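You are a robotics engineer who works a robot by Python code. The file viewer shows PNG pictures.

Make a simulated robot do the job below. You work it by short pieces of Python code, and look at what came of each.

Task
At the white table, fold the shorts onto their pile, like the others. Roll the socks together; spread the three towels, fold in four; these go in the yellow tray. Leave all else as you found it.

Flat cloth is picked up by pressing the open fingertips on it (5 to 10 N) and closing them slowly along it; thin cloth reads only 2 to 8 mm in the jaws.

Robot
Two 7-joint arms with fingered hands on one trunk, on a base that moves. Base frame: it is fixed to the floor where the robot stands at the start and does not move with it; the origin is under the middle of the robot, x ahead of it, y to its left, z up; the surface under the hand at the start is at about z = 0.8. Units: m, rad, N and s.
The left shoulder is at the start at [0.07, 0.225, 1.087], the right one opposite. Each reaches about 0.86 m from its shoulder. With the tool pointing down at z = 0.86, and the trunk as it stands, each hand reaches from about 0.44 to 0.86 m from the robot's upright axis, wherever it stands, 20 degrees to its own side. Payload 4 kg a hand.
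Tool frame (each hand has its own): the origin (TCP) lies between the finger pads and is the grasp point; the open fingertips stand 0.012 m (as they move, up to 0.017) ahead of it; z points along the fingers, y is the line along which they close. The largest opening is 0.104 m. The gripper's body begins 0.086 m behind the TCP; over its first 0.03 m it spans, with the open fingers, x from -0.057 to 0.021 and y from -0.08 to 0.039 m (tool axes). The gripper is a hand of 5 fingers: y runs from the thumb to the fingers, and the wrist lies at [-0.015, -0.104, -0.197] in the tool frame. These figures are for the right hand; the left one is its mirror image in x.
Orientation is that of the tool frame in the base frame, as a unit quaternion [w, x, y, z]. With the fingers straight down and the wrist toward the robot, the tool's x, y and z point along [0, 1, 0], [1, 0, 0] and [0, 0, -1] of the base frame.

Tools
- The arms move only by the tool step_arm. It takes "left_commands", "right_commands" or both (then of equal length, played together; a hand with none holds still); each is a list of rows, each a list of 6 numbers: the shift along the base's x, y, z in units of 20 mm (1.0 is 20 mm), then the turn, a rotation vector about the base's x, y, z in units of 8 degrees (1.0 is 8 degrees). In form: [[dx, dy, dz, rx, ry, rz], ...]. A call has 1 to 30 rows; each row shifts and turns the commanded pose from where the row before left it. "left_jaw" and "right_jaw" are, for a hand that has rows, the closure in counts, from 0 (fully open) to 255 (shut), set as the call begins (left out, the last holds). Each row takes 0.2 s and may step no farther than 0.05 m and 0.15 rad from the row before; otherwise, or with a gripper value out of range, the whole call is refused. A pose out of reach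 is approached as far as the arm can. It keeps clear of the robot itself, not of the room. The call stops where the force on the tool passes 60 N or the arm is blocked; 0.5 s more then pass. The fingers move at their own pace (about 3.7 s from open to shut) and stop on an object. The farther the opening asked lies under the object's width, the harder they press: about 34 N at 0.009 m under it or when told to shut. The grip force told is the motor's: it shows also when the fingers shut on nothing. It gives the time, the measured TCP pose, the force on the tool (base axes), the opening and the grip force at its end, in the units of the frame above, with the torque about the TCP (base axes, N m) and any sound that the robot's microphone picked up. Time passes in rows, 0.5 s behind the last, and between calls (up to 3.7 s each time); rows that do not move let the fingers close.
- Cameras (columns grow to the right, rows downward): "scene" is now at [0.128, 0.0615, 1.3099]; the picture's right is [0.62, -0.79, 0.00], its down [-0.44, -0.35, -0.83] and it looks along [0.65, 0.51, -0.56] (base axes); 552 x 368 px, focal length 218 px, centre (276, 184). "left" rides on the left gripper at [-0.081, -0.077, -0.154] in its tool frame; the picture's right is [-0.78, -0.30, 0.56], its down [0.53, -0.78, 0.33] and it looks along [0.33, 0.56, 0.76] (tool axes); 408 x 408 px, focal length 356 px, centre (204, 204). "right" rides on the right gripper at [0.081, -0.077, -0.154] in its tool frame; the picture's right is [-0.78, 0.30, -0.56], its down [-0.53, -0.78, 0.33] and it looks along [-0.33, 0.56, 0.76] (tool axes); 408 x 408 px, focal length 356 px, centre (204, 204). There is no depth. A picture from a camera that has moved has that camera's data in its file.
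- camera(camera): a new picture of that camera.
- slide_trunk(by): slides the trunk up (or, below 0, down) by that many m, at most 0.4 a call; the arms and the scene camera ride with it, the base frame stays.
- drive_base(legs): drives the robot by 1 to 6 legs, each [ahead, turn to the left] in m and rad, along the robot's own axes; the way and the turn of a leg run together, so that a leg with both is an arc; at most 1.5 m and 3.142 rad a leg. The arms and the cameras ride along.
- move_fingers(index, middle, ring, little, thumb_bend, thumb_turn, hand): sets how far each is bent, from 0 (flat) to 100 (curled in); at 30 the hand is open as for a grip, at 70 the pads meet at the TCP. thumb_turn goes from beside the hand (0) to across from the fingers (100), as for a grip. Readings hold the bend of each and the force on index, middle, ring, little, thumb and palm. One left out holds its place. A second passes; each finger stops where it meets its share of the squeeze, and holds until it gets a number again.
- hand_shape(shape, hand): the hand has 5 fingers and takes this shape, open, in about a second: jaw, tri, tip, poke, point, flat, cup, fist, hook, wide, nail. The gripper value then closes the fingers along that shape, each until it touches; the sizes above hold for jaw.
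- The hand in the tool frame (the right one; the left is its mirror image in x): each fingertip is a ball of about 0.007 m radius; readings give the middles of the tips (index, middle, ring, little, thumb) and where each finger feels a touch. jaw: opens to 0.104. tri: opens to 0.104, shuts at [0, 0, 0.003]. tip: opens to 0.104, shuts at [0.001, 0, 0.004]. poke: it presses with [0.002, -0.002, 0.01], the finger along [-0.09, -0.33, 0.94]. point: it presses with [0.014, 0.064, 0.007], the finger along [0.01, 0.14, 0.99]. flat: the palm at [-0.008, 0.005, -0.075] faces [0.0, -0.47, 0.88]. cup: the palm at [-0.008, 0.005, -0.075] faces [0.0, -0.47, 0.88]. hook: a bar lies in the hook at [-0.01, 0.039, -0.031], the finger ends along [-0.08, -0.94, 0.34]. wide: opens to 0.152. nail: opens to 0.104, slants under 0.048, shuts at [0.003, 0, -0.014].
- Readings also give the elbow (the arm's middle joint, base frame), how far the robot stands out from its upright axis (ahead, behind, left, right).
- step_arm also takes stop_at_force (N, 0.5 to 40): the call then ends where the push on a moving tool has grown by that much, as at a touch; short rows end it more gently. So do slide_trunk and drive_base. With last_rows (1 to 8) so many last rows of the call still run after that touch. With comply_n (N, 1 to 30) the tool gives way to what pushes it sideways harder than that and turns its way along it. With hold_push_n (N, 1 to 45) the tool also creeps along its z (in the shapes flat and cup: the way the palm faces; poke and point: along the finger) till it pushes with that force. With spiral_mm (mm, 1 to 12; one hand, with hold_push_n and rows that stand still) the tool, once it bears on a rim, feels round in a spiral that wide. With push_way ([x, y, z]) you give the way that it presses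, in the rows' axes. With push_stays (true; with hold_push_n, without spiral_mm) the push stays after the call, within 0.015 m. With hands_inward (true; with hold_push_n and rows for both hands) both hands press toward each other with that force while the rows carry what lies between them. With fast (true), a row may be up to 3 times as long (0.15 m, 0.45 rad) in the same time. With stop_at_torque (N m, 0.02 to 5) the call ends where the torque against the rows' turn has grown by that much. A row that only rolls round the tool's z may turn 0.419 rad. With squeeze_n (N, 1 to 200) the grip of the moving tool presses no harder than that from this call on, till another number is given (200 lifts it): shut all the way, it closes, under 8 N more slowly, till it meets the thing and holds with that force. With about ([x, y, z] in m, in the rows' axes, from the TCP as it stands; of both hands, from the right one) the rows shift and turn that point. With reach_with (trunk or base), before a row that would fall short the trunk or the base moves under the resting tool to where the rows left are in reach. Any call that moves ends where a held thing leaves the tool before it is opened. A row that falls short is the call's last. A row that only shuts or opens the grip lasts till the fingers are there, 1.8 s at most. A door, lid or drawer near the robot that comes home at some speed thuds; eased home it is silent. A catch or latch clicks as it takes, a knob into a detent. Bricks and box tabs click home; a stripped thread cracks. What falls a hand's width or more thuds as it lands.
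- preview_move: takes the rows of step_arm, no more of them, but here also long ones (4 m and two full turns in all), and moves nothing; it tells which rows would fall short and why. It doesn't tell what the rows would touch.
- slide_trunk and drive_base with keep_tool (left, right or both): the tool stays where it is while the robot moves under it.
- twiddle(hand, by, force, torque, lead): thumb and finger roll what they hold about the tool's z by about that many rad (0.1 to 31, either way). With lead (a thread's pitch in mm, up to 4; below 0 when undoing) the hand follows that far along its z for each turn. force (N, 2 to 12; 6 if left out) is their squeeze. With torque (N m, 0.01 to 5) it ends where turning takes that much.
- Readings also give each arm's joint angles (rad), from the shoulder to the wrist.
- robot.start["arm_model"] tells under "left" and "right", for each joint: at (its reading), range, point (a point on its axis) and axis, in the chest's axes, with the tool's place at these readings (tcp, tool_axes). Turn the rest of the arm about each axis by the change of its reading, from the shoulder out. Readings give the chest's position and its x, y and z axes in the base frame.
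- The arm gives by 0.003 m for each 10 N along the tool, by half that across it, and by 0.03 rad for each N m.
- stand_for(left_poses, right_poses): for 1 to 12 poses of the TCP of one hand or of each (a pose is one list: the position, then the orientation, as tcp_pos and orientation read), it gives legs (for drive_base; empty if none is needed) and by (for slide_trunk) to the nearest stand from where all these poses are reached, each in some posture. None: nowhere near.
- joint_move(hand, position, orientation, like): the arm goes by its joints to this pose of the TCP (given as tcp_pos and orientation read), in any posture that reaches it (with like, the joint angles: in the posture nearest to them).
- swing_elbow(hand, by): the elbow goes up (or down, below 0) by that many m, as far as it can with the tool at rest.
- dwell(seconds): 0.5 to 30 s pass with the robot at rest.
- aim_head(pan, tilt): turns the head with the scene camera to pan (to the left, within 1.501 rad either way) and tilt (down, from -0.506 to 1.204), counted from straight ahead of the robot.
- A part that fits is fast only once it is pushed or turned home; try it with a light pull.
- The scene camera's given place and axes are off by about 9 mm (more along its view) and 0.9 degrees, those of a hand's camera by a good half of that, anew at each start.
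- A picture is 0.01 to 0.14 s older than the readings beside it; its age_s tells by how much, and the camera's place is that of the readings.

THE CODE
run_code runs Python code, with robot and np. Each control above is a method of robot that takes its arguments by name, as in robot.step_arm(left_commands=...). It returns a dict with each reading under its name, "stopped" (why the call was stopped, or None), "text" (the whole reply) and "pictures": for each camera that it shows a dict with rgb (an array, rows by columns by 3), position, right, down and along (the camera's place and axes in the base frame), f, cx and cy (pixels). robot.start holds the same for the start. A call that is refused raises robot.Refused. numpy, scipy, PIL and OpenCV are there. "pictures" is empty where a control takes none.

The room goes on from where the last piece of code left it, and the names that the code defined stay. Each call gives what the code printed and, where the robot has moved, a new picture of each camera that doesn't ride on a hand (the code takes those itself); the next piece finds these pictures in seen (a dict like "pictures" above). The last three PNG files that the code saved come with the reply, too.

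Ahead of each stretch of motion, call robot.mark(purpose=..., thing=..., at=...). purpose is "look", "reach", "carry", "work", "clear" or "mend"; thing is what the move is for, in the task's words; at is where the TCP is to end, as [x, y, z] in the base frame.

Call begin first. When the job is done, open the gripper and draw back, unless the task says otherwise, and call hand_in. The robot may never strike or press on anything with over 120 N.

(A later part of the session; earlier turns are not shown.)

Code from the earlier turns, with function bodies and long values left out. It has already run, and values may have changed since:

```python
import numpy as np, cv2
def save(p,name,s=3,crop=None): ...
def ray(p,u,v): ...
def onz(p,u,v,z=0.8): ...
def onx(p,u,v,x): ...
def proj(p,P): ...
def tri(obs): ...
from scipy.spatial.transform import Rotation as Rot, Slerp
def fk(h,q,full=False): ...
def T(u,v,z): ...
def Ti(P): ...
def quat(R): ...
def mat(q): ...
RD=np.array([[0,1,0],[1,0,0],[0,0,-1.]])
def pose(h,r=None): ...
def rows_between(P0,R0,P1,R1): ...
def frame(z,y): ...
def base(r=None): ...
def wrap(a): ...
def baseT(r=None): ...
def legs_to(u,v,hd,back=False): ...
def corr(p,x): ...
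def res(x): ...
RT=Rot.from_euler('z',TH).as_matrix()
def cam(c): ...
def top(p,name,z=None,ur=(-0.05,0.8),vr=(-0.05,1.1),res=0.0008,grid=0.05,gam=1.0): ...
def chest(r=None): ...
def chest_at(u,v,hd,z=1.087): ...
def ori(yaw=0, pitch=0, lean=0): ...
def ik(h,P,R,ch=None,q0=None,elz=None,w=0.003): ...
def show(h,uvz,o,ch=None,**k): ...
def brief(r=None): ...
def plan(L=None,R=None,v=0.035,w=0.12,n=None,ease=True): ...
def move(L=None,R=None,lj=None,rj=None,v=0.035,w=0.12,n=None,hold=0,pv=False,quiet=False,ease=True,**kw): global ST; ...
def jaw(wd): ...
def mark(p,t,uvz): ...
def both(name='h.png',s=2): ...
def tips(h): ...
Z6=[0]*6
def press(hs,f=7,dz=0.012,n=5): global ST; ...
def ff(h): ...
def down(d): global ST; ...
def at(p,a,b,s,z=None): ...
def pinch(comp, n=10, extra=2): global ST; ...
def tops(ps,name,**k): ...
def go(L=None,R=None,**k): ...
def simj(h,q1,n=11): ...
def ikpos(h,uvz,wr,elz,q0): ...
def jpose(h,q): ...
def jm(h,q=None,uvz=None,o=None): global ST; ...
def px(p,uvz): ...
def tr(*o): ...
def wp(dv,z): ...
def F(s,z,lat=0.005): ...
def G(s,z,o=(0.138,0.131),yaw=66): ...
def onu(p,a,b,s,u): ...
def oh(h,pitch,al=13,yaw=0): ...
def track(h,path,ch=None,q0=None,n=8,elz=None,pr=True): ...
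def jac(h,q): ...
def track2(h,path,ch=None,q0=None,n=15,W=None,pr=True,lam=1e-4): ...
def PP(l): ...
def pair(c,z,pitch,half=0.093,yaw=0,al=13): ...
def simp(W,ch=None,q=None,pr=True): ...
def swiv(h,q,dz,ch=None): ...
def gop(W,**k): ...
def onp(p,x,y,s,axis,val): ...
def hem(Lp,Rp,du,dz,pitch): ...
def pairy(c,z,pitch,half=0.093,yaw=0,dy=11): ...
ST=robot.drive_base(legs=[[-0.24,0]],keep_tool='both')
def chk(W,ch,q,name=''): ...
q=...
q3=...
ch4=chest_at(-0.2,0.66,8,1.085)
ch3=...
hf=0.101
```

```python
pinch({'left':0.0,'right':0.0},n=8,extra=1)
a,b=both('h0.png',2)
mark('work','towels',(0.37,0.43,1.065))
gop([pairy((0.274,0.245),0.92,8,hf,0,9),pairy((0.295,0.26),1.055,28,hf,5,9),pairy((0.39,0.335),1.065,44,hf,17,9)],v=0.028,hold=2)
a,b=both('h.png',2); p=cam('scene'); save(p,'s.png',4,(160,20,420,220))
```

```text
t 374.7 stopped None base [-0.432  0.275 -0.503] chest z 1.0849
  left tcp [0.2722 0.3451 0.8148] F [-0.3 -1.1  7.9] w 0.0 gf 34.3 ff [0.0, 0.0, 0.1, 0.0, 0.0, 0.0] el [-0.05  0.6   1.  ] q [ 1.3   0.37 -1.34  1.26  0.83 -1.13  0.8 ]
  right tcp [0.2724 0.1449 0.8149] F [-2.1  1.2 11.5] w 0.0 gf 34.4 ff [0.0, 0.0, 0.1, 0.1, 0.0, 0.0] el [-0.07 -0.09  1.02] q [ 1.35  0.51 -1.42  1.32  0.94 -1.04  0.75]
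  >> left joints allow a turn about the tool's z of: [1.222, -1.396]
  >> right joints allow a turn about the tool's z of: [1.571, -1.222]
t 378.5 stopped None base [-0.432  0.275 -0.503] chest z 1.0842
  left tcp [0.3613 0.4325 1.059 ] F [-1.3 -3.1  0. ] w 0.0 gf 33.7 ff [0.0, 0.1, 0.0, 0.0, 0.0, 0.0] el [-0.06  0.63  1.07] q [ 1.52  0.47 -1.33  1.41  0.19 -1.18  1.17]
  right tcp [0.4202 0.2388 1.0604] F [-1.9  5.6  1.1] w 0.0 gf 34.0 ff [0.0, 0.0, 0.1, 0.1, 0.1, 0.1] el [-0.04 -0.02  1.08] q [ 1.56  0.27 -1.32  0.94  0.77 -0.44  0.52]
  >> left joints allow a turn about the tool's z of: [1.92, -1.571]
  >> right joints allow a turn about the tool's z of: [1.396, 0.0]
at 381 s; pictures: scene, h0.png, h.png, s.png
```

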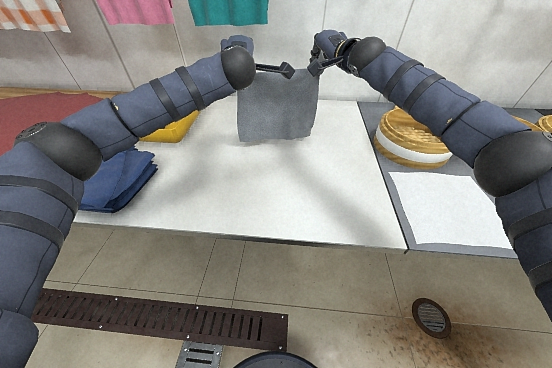

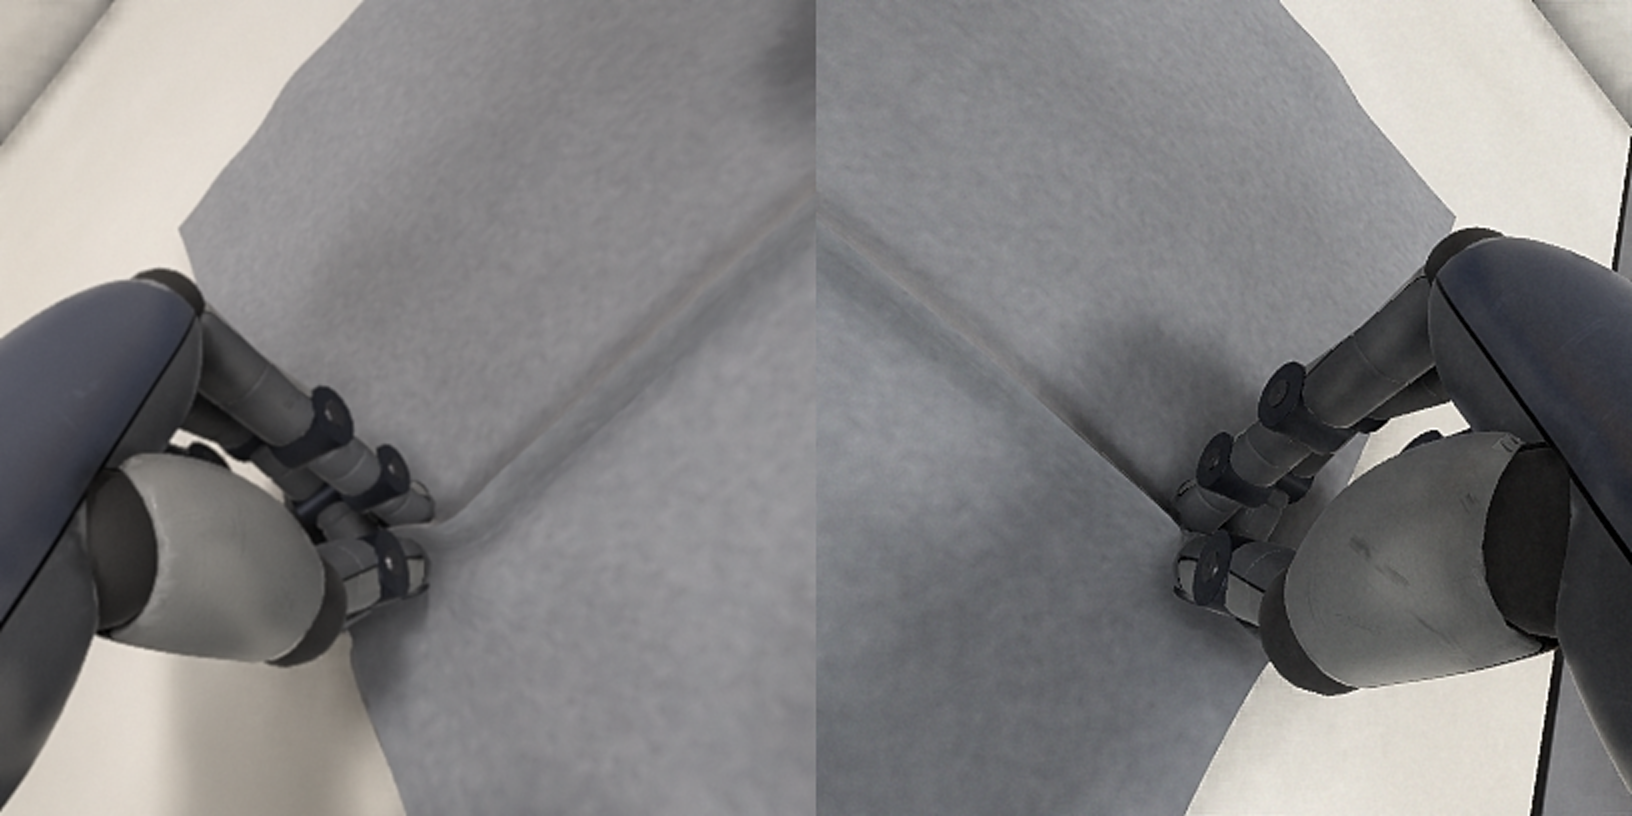

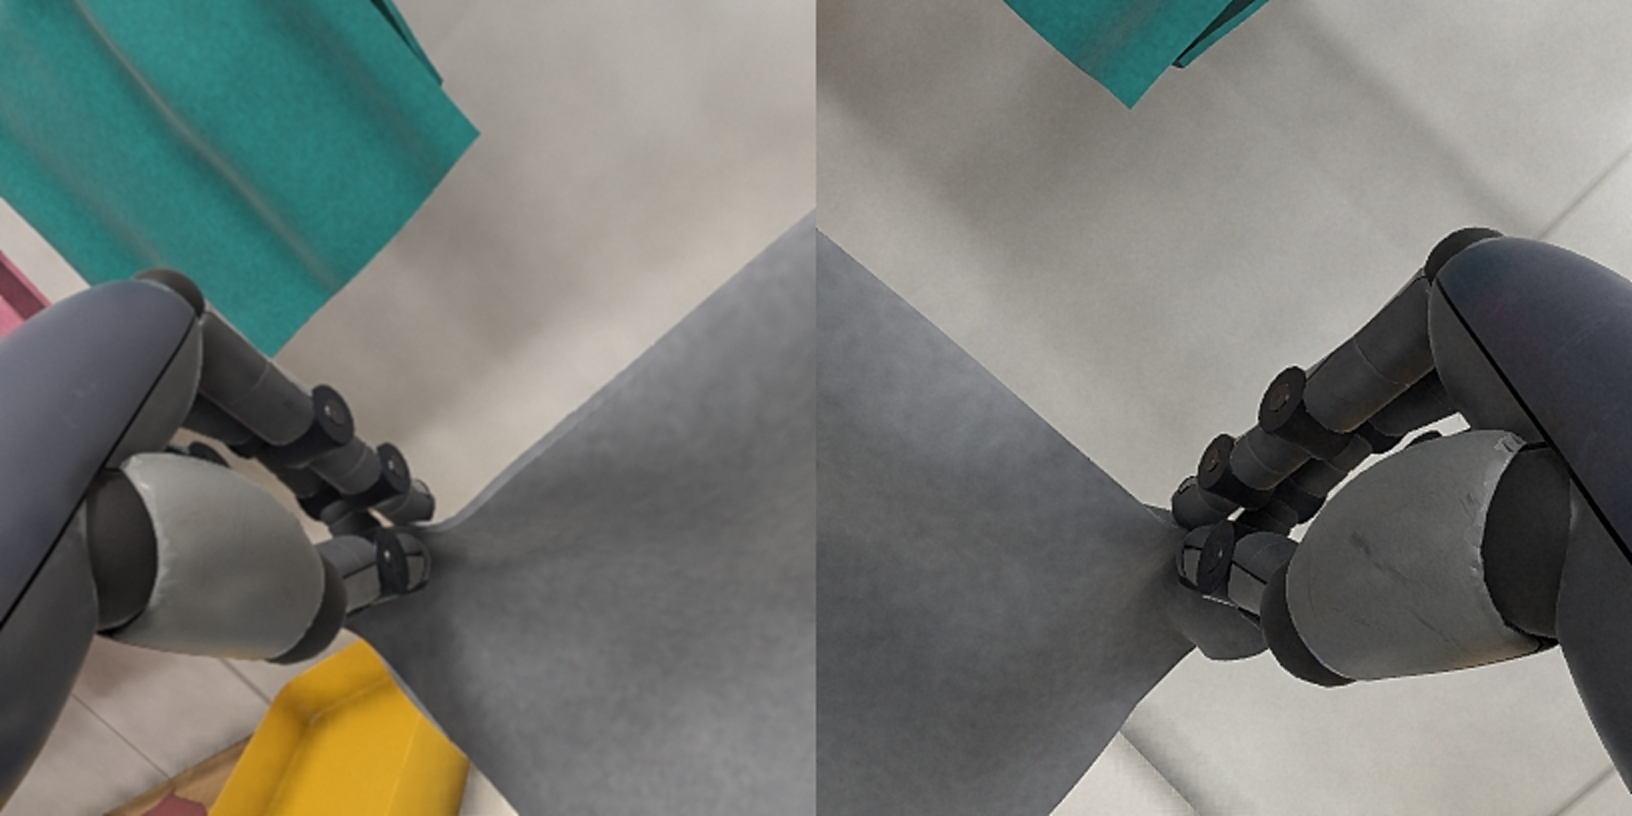

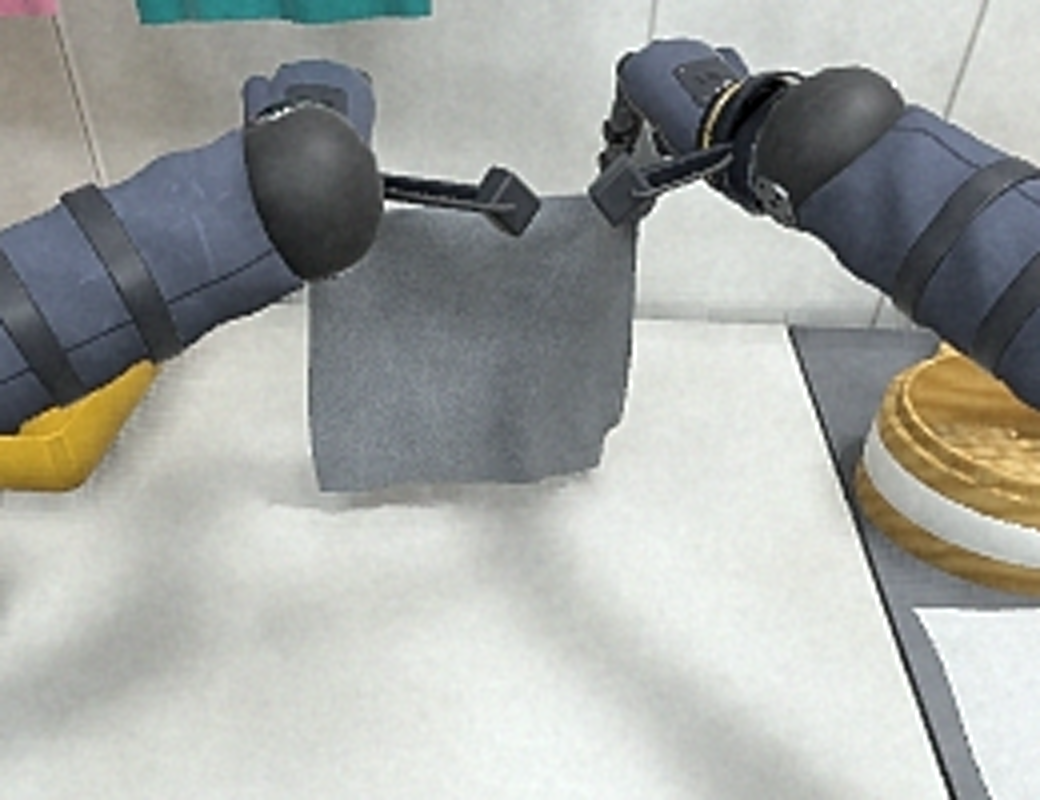

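```python
def lay(c,yaw,prof,hf,dy): return [pairy((c[0]-s*np.cos(np.radians(yaw)),c[1]-s*np.sin(np.radians(yaw))),z,pt,hf,yaw,dy) for s,z,pt in prof]
c=(0.39,0.335)
Wl=lay(c,17,[(0.012,1.035,45),(0.06,0.997,46),(0.15,0.908,48),(0.205,0.855,50),(0.235,0.826,51)],hf,9)
mark('work','towels',Wl[-1]['left'][0])
gop(Wl,v=0.024)
a,b=both('h.png',2); p=cam('scene'); top(p,'t.png',z=0.808,ur=(0.05,0.5),vr=(0.1,0.55),res=0.0006)
```

```text
t 384.6 stopped None base [-0.432  0.275 -0.503] chest z 1.0858
  left tcp [0.134  0.3627 0.8265] F [-0.3 -2.5  0.9] w 0.0 gf 33.6 ff [0.1, 0.1, 0.1, 0.1, 0.0, 0.0] el [-0.1   0.64  0.92] q [ 1.02  0.48 -1.69  1.99 -0.54 -1.78  1.58]
  right tcp [0.1938 0.1691 0.826 ] F [0.4 5.5 3.4] w 0.0 gf 34.1 ff [0.1, 0.0, 0.0, 0.0, 0.0, 0.1] el [-0.23 -0.14  0.85] q [ 0.44  0.66 -0.8   1.89 -0.45 -0.46  1.08]
  >> left joints allow a turn about the tool's z of: [2.269, -1.396]
  >> right joints allow a turn about the tool's z of: [1.396, -5.236]
at 385 s; pictures: scene, h.png, t.png
```

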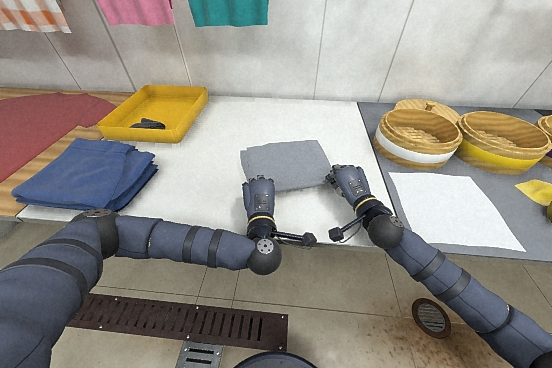

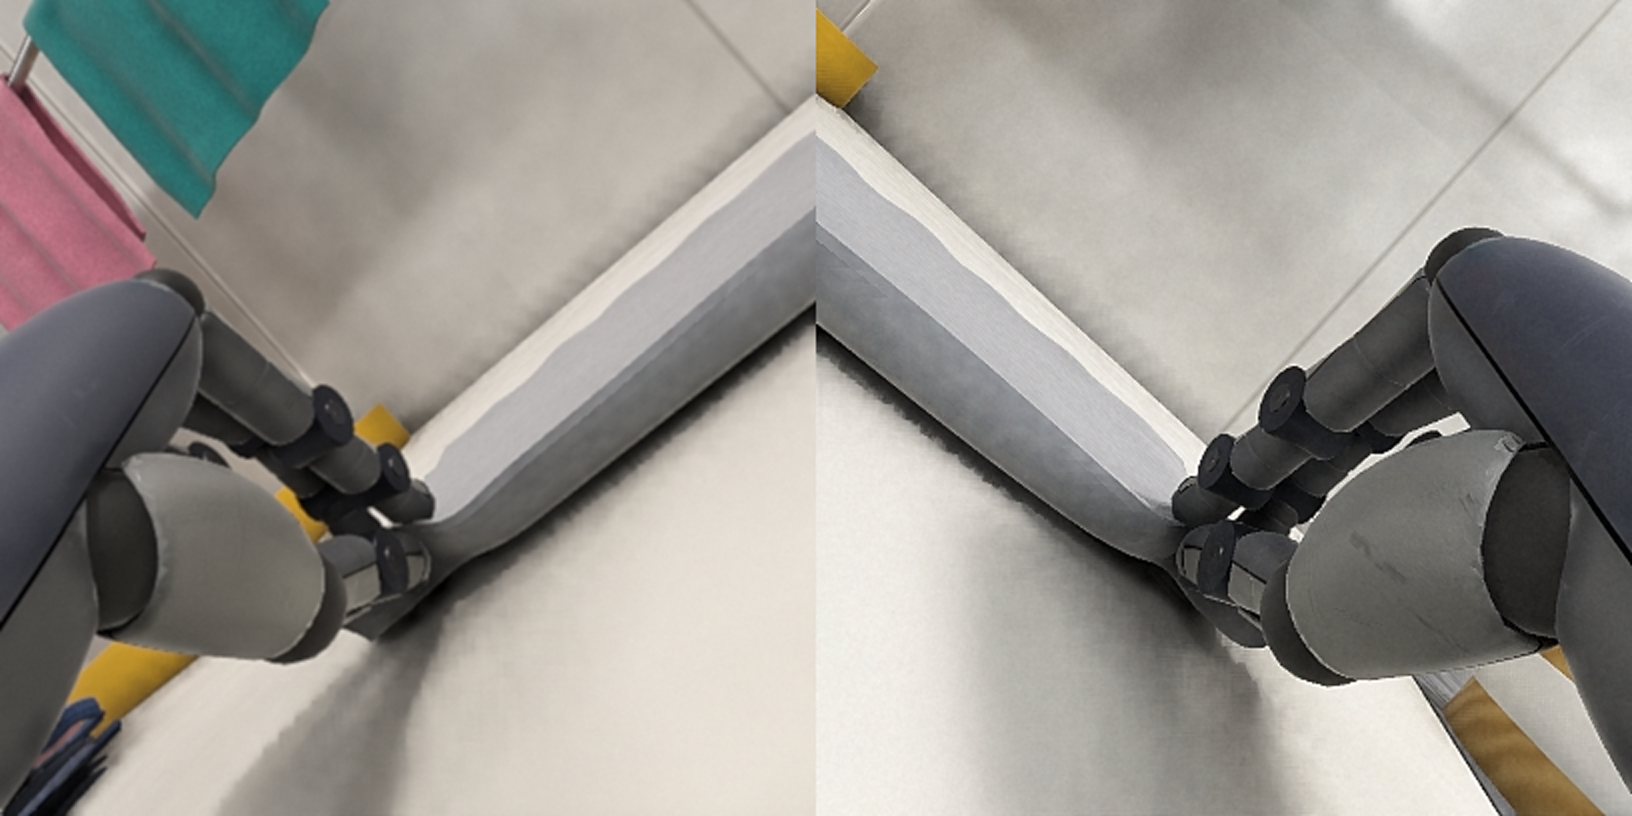

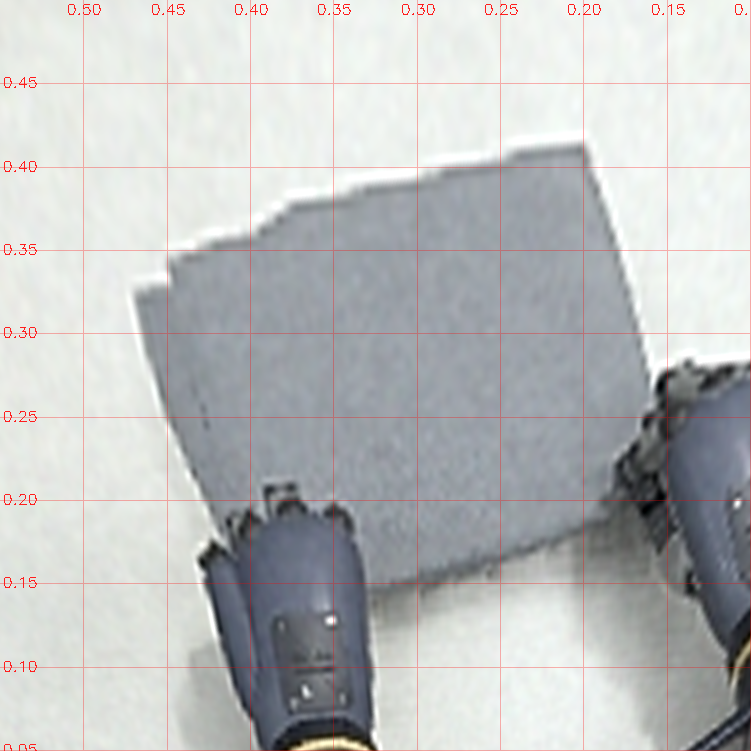

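```python
mark('clear','towels',(0.15,0.39,0.94))
gop(lay(c,17,[(0.237,0.831,51)],hf,9),lj=jaw(0.028),rj=jaw(0.028),n=4,quiet=True)
gop(lay(c,17,[(0.268,0.838,50),(0.262,0.872,46)],hf+0.002,9)+[pairy((0.19,0.27),0.94,12,0.115,6,9)],v=0.028)
a,b=both('h.png',2); p=cam('scene'); tops([p,a,b],'t.png',z=0.808,ur=(0.08,0.46),vr=(0.08,0.52),res=0.0008,gam=1.3)
```

```text
t 388.2 stopped None base [-0.432  0.275 -0.503] chest z 1.086
  left tcp [0.1789 0.3847 0.94  ] F [-0.8 -0.5  0. ] w 0.0288 gf 0.0 ff [0.0, 0.0, 0.0, 0.1, 0.0, 0.1] el [-0.09  0.67  1.01] q [ 1.29  0.61 -1.13  1.93  0.64 -1.54  1.06]
  right tcp [0.2026 0.156  0.9399] F [-0.9 -1.6  2.1] w 0.0288 gf 0.1 ff [0.0, 0.0, 0.0, 0.1, 0.1, 0.0] el [-0.1  -0.13  0.99] q [ 1.19  0.63 -0.98  1.83  0.73 -1.37  0.73]
  >> left joints allow a turn about the tool's z of: [3.665, -2.094]
  >> right joints allow a turn about the tool's z of: [2.618, -3.142]
at 388 s; pictures: scene, h.png, t.png
```

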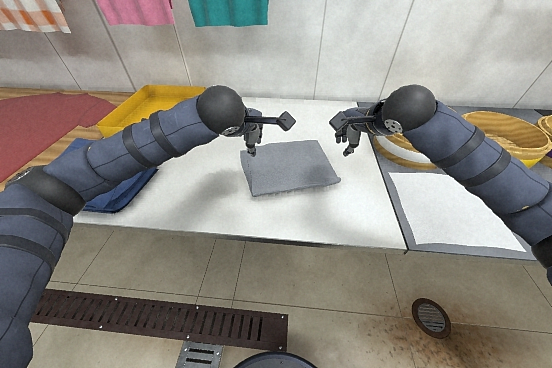

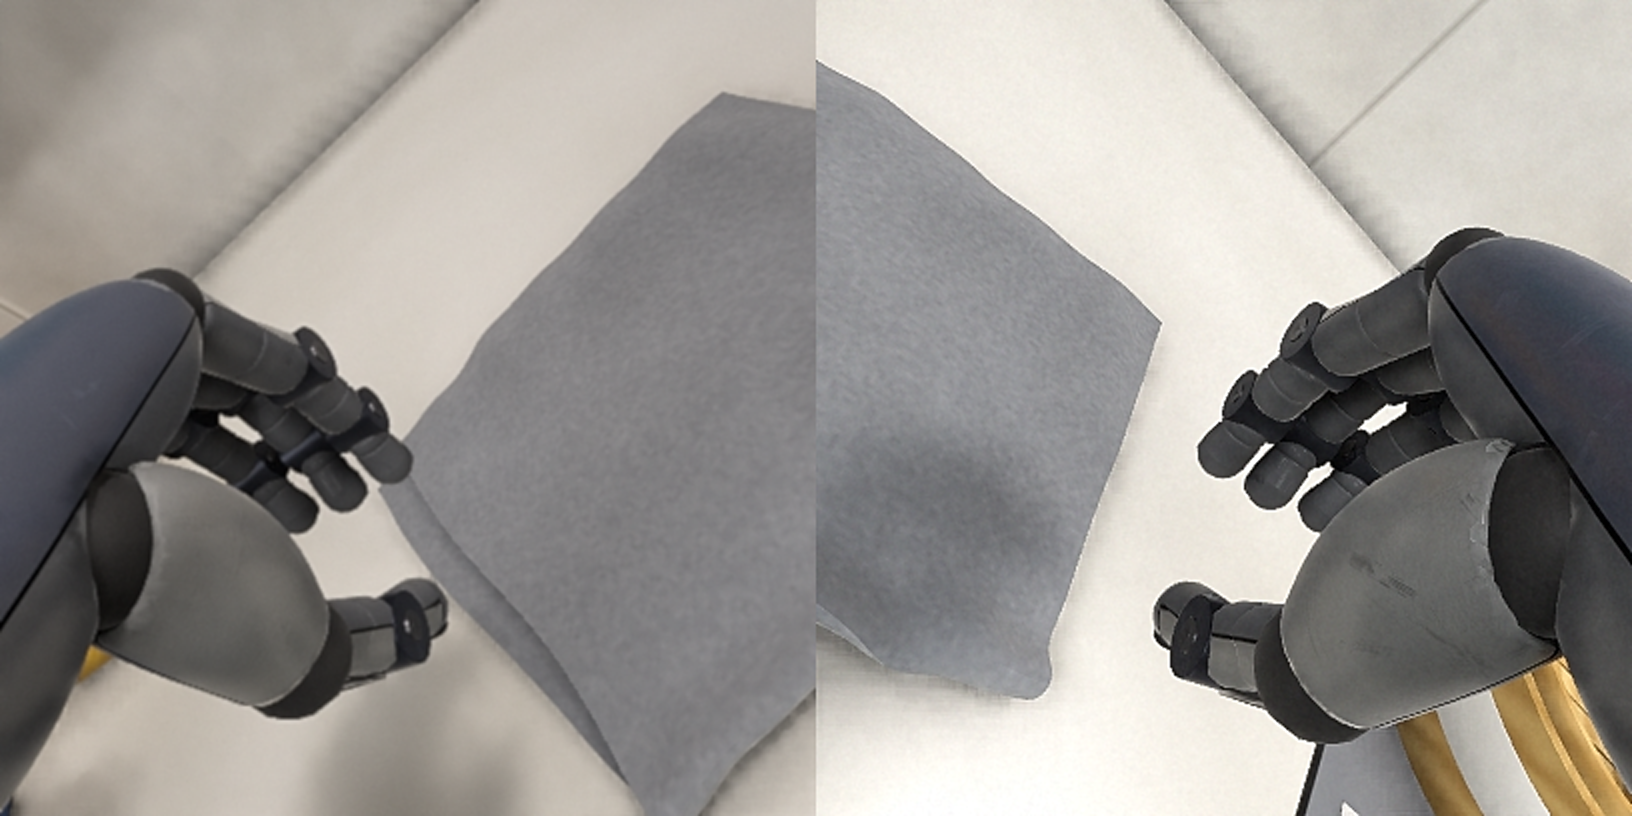

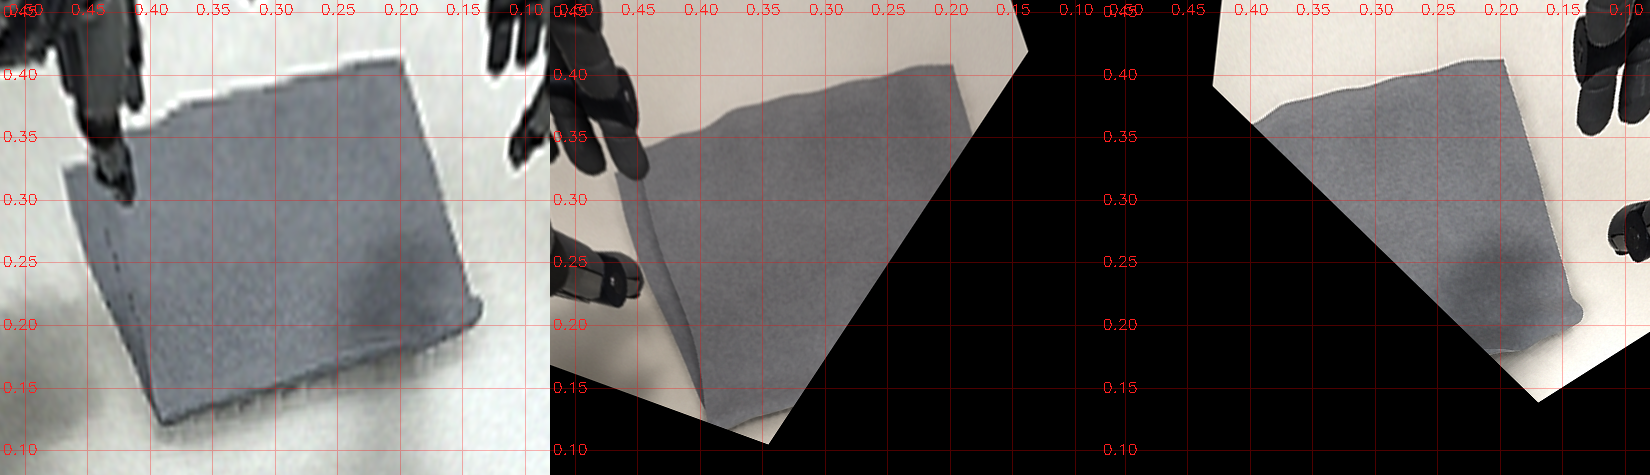

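```python
mark('reach','towels',(0.36,0.33,0.9))
lg=legs_to(-0.205,0.70,-35); print(lg)
ST=robot.drive_base(legs=lg); brief()
a,b=both('h.png',2); p=cam('scene'); save(p,'s.png',2); tops([p,a,b],'t.png',z=0.808,ur=(0.08,0.46),vr=(0.08,0.52),res=0.0008,gam=1.3)
```

```text
[[0, 1.0882421538037148], [0.48181019346923637, 0], [0, -1.6903330430472452]]
t 397.9 stopped None base [ -0.216   0.694 -31.901] chest z 1.0875
  left tcp [0.3557 0.4646 0.9407] F [-2.  -0.4  1.1] w 0.0288 gf 0.2 ff [0.1, 0.0, 0.1, 0.0, 0.1, 0.1] el [0.29 0.85 1.01] q [ 1.28  0.6  -1.13  1.9   0.64 -1.52  1.04]
  right tcp [0.2544 0.258  0.941 ] F [-1.4  1.1  2.6] w 0.0288 gf 0.0 ff [0.0, 0.1, 0.0, 0.0, 0.1, 0.1] el [-0.15  0.18  0.99] q [ 1.19  0.61 -0.99  1.8   0.73 -1.35  0.71]
at 398 s; pictures: scene, h.png, s.png, t.png
```

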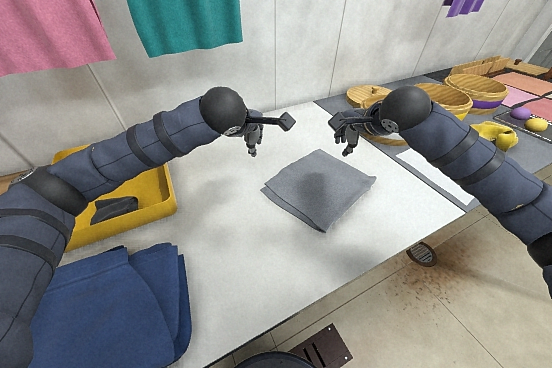

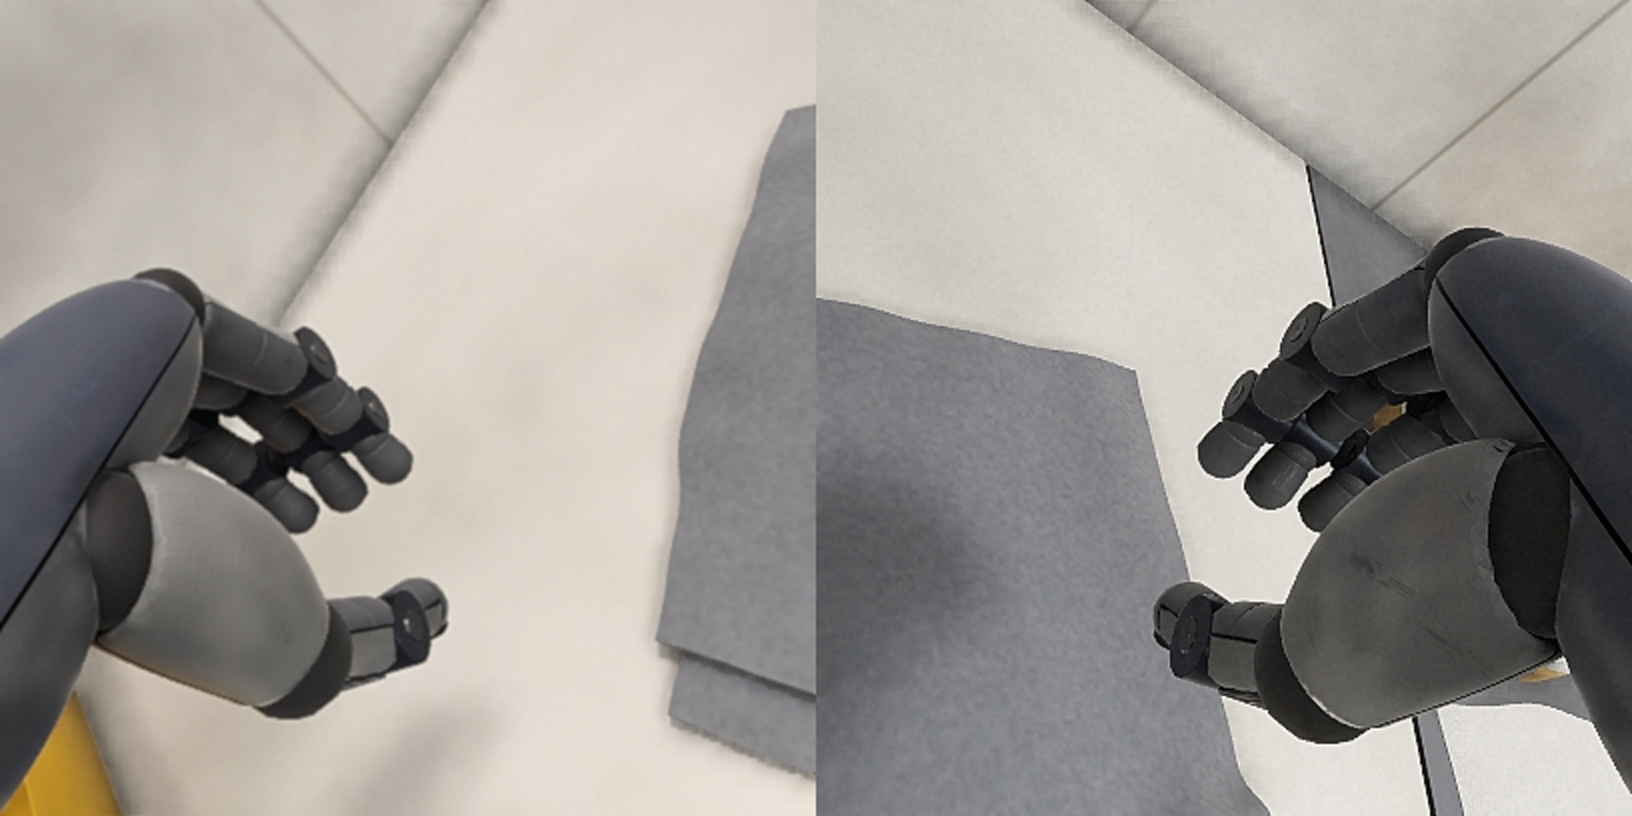

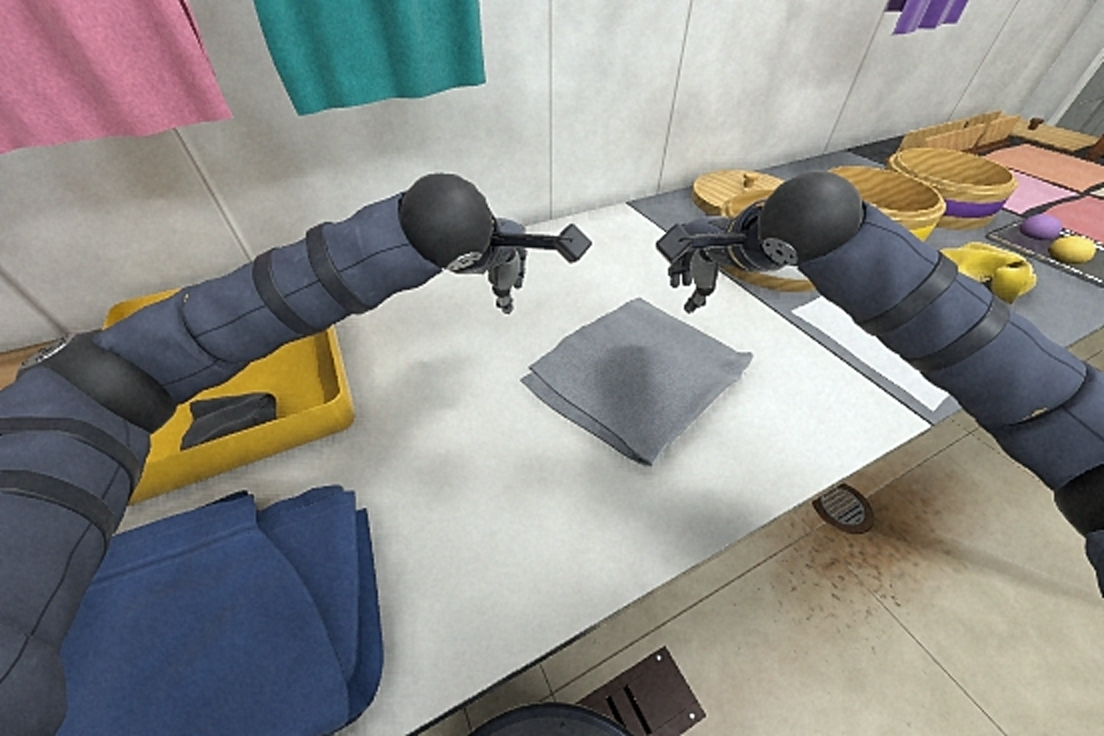

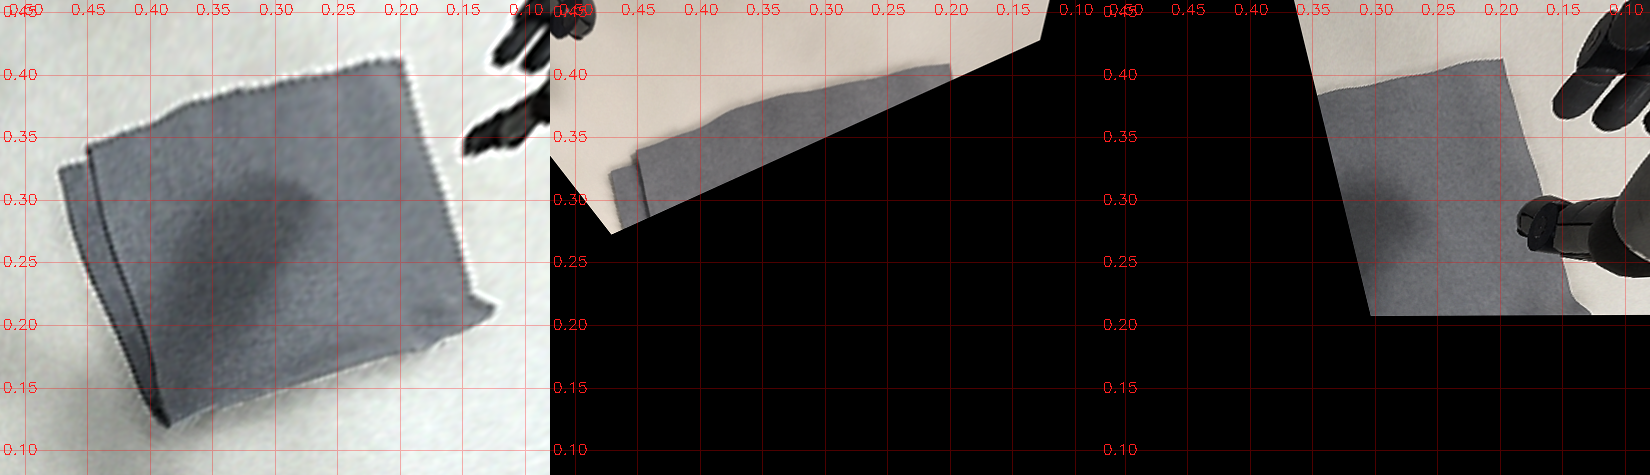

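```python
def pz(c,z,pitch,half=0.093,yaw=0,dy=9,ln=3.5):
    d=np.array([-np.sin(np.radians(yaw)),np.cos(np.radians(yaw))])
    return {h:((c[0]+s*half*d[0],c[1]+s*half*d[1],z),ori(yaw,pitch,0)@RD.T@Rot.from_euler('z',-s*dy,degrees=True).as_matrix()@Rot.from_euler('x',-s*ln,degrees=True).as_matrix()@RD) for h,s in (('left',1),('right',-1))}
def camgap(w): 
    return np.linalg.norm(T(*w['left'][0])+w['left'][1]@np.array([-0.081,-0.077,-0.154])-T(*w['right'][0])-w['right'][1]@np.array([0.081,-0.077,-0.154]))
c2=(0.271,0.302); y2=-71.9; h2=0.092
WP=[pz((0.283,0.325),0.88,3,0.1,-57),pz(c2,0.826,0,h2,y2)]
WL=[pz(c2,0.81,0,h2,y2),pz((0.273,0.305),0.90,3,h2,y2+2),pz((0.29,0.32),0.985,15,h2,-60),pz((0.35,0.37),1.005,32,h2,-38)]
print([round(camgap(w),3) for w in WP+WL])
q=chk(WP+WL,None,None,'pick2')
ch4=chest_at(-0.216,0.694,7,1.085)
q4=chk([pz((0.56,0.85),1.0,38,h2,0),pz((0.635,0.855),0.945,44,h2,0),pz((0.505,0.855),0.85,42,h2,0)],ch4,q,'tray')
```

```text
[np.float64(0.083), np.float64(0.067), np.float64(0.067), np.float64(0.067), np.float64(0.067), np.float64(0.067)]
-- pick2
left [0.37 0.38 0.88] q [ 1.27  0.43 -1.14  1.38  1.09 -1.12  0.29] err 0.000 el [0.28 0.79 1.  ] wr [0.34 0.49 1.07] minel 1.00
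left [0.36 0.33 0.83] q [ 1.25  0.22 -1.14  1.01  1.28 -1.06 -0.17] err 0.000 el [0.26 0.73 0.99] wr [0.37 0.44 1.02] minel 0.99
left [0.36 0.33 0.81] q [ 1.23  0.21 -1.15  0.99  1.28 -1.03 -0.18] err 0.000 el [0.25 0.73 0.99] wr [0.37 0.44 1.01] minel 0.99
left [0.36 0.34 0.9 ] q [ 1.33  0.28 -1.11  1.14  1.28 -1.13 -0.05] err 0.000 el [0.27 0.74 1.02] wr [0.36 0.45 1.09] minel 0.99
left [0.37 0.37 0.98] q [ 1.36  0.46 -1.05  1.47  1.11 -1.08  0.28] err 0.000 el [0.29 0.8  1.03] wr [0.33 0.51 1.15] minel 0.99
left [0.41 0.44 1.  ] q [ 1.21  0.69 -1.    1.87  0.53 -1.1   0.81] err 0.000 el [0.28 0.88 1.  ] wr [0.29 0.59 1.12] minel 0.99
right [0.2  0.27 0.88] q [ 1.08  0.57 -1.01  1.91  0.56 -1.74  1.26] err 0.000 el [-0.15  0.19  0.96] wr [0.1  0.34 1.07] minel 0.96
right [0.18 0.27 0.83] q [ 0.98  0.53 -1.04  1.88  0.45 -1.84  1.5 ] err 0.000 el [-0.15  0.21  0.93] wr [0.11 0.35 1.02] minel 0.93
right [0.18 0.27 0.81] q [ 0.95  0.53 -1.06  1.87  0.43 -1.81  1.51] err 0.000 el [-0.15  0.21  0.93] wr [0.11 0.35 1.01] minel 0.93
right [0.19 0.27 0.9 ] q [ 1.11  0.5  -1.    1.92  0.51 -1.96  1.43] err 0.000 el [-0.12  0.2   0.97] wr [0.11 0.36 1.09] minel 0.93
right [0.21 0.27 0.98] q [ 1.28  0.49 -1.02  1.95  0.48 -1.93  1.27] err 0.000 el [-0.11  0.19  1.01] wr [0.1  0.38 1.15] minel 0.93
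right [0.29 0.3  1.  ] q [ 1.28  0.49 -1.12  1.89  0.3  -1.44  1.08] err 0.000 el [-0.11  0.19  1.01] wr [0.12 0.38 1.12] minel 0.93
-- tray
left [0.56 0.94 1.  ] q [ 1.29  0.53 -1.04  1.27  0.64 -0.65  0.53] err 0.000 el [0.09 1.11 1.01] wr [0.36 0.98 1.09] minel 1.00
left [0.63 0.95 0.94] q [ 1.3   0.32 -1.12  0.76  0.69 -0.25  0.38] err 0.000 el [0.12 1.05 1.01] wr [0.43 0.99 1.02] minel 1.00
left [0.5  0.95 0.85] q [ 0.78  0.56 -0.79  1.46  0.17 -0.48  0.66] err 0.000 el [0.02 1.11 0.89] wr [0.3  0.99 0.93] minel 0.89
right [0.56 0.76 1.  ] q [ 1.35  0.24 -1.17  1.29  0.17 -1.07  1.05] err 0.000 el [0.2  0.46 1.02] wr [0.36 0.72 1.09] minel 1.01
right [0.63 0.76 0.94] q [ 1.31  0.09 -1.21  0.83 -0.08 -0.7   1.2 ] err 0.000 el [0.2  0.51 1.01] wr [0.43 0.72 1.02] minel 1.01
right [0.5  0.76 0.85] q [ 1.03  0.28 -1.27  1.44 -0.27 -1.06  1.34] err 0.000 el [0.17 0.44 0.92] wr [0.3  0.72 0.93] minel 0.92
at 398 s; pictures: none, as the robot has not moved
```

```python
mark('reach','towels',WL[0]['left'][0])
gop(WP,lj=jaw(0.042),rj=jaw(0.042),v=0.028,quiet=True)
down({h:ST[h+'_tcp_pos'][2]-0.8095 for h in ('left','right')})
print(tips('left').round(3)[[0,1,2,4]],tips('right').round(3)[[0,1,2,4]])
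a,b=both('h0.png',2); brief()
```

```text
left z 0.8166 ff [0.  0.1 0.  0.  0.1 0. ] F [-0.4, 0.6, 10.9]
right z 0.8165 ff [0.1 0.  0.  0.1 0.  0. ] F [-0.8, -0.5, 16.4]
[[0.357 0.3   0.813]
 [0.375 0.303 0.813]
 [0.391 0.305 0.815]
 [0.354 0.357 0.813]] [[0.203 0.25  0.813]
 [0.188 0.243 0.813]
 [0.175 0.236 0.815]
 [0.173 0.297 0.812]]
t 401.5 stopped None base [ -0.216   0.694 -31.901] chest z 1.0886
  left tcp [0.3593 0.329  0.8166] F [-0.5  0.5 10.9] w 0.0422 gf 0.0 ff [0.0, 0.1, 0.0, 0.0, 0.1, 0.0] el [0.25 0.72 0.98] q [ 1.23  0.2  -1.13  0.99  1.25 -1.04 -0.19]
  right tcp [0.1853 0.2727 0.8165] F [-0.7 -0.6 16.4] w 0.0428 gf 0.0 ff [0.1, 0.0, 0.0, 0.1, 0.0, 0.0] el [-0.15  0.21  0.92] q [ 0.96  0.53 -1.05  1.87  0.43 -1.81  1.5 ]
  >> left joints allow a turn about the tool's z of: [0.524, -1.92]
  >> right joints allow a turn about the tool's z of: [1.571, -4.189]
at 401 s; pictures: scene, h0.png
```

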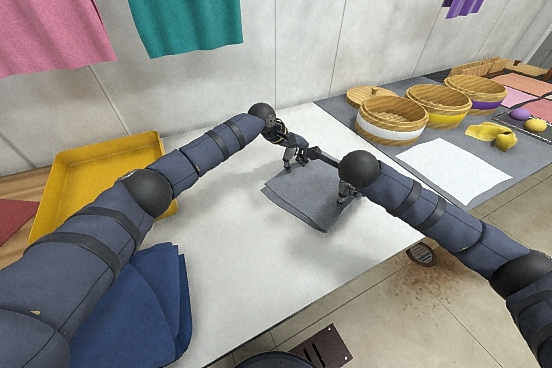

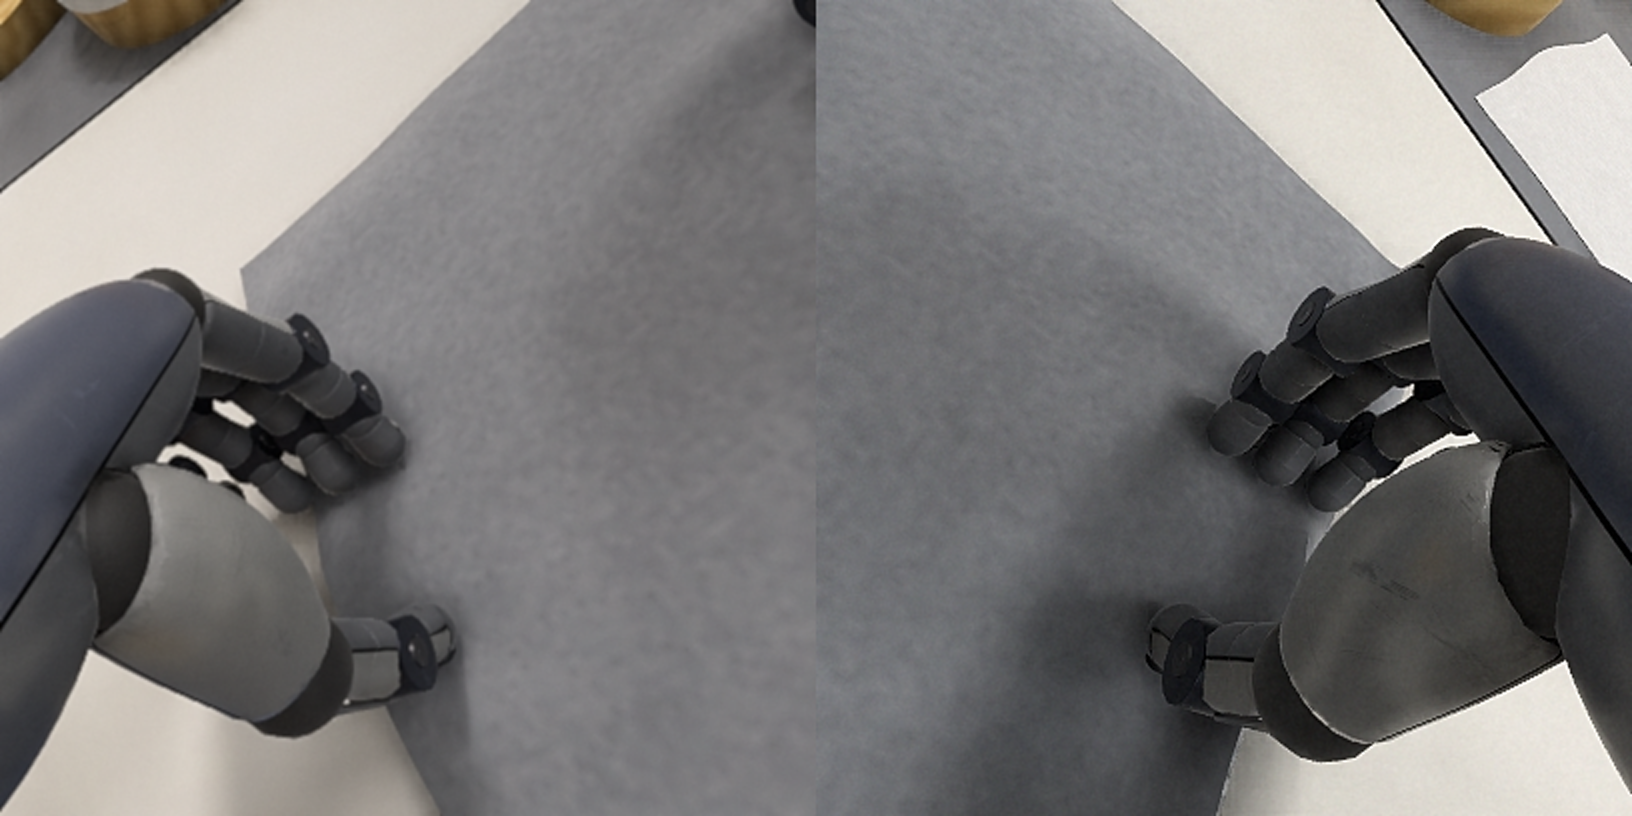

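```python
def shiftp(h,dxy,z,Rn): 
    P,R=pose(h); return ((Ti(P)[0]+dxy[0],Ti(P)[1]+dxy[1],z),Rn)
RL=pz(c2,0.81,0,h2,y2,9,6.5)['left'][1]; d=-0.012*np.array([np.cos(np.radians(18.1)),np.sin(np.radians(18.1))])
rv=list(Rot.from_matrix(RL@WL[0]['left'][1].T).as_rotvec()/np.radians(8)); dd=RT@np.r_[d,0]/0.02
ST=robot.step_arm(left_commands=[[0,0,0.7,0,0,0],list(dd)+rv,[0,0,-0.65,0,0,0]],right_commands=[[0,0,0.1,0,0,0],Z6,Z6]); brief()
pinch({'left':0.0,'right':0.0},n=8,extra=1)
a,b=both('h0.png',2)
```

```text
t 402.6 stopped None base [ -0.216   0.694 -31.901] chest z 1.0884
  left tcp [0.3478 0.3251 0.8174] F [-0.4  0.4  9.9] w 0.0422 gf 0.1 ff [0.0, 0.0, 0.0, 0.0, 0.0, 0.0] el [0.25 0.72 0.98] q [ 1.22  0.19 -1.1   0.98  1.28 -1.06 -0.18]
  right tcp [0.1855 0.2725 0.8171] F [ 0.6 -0.9 12.5] w 0.0415 gf 0.0 ff [0.0, 0.1, 0.0, 0.0, 0.1, 0.1] el [-0.15  0.21  0.92] q [ 0.96  0.52 -1.05  1.87  0.43 -1.81  1.5 ]
  >> left joints allow a turn about the tool's z of: [0.524, -1.92]
  >> right joints allow a turn about the tool's z of: [1.571, -4.189]
t 406.5 stopped None base [ -0.216   0.694 -31.901] chest z 1.0882
  left tcp [0.3466 0.3251 0.8182] F [-1.4 -0.5 10.4] w 0.0 gf 34.1 ff [0.0, 0.1, 0.0, 0.1, 0.1, 0.1] el [0.25 0.72 0.98] q [ 1.22  0.19 -1.1   0.98  1.28 -1.06 -0.18]
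  right tcp [0.1845 0.2732 0.8176] F [-2.8  0.6 13.1] w 0.0 gf 33.6 ff [0.1, 0.1, 0.0, 0.1, 0.1, 0.0] el [-0.15  0.21  0.92] q [ 0.96  0.53 -1.05  1.87  0.44 -1.81  1.5 ]
  >> left joints allow a turn about the tool's z of: [0.524, -1.92]
  >> right joints allow a turn about the tool's z of: [1.571, -4.189]
at 407 s; pictures: scene, h0.png
```

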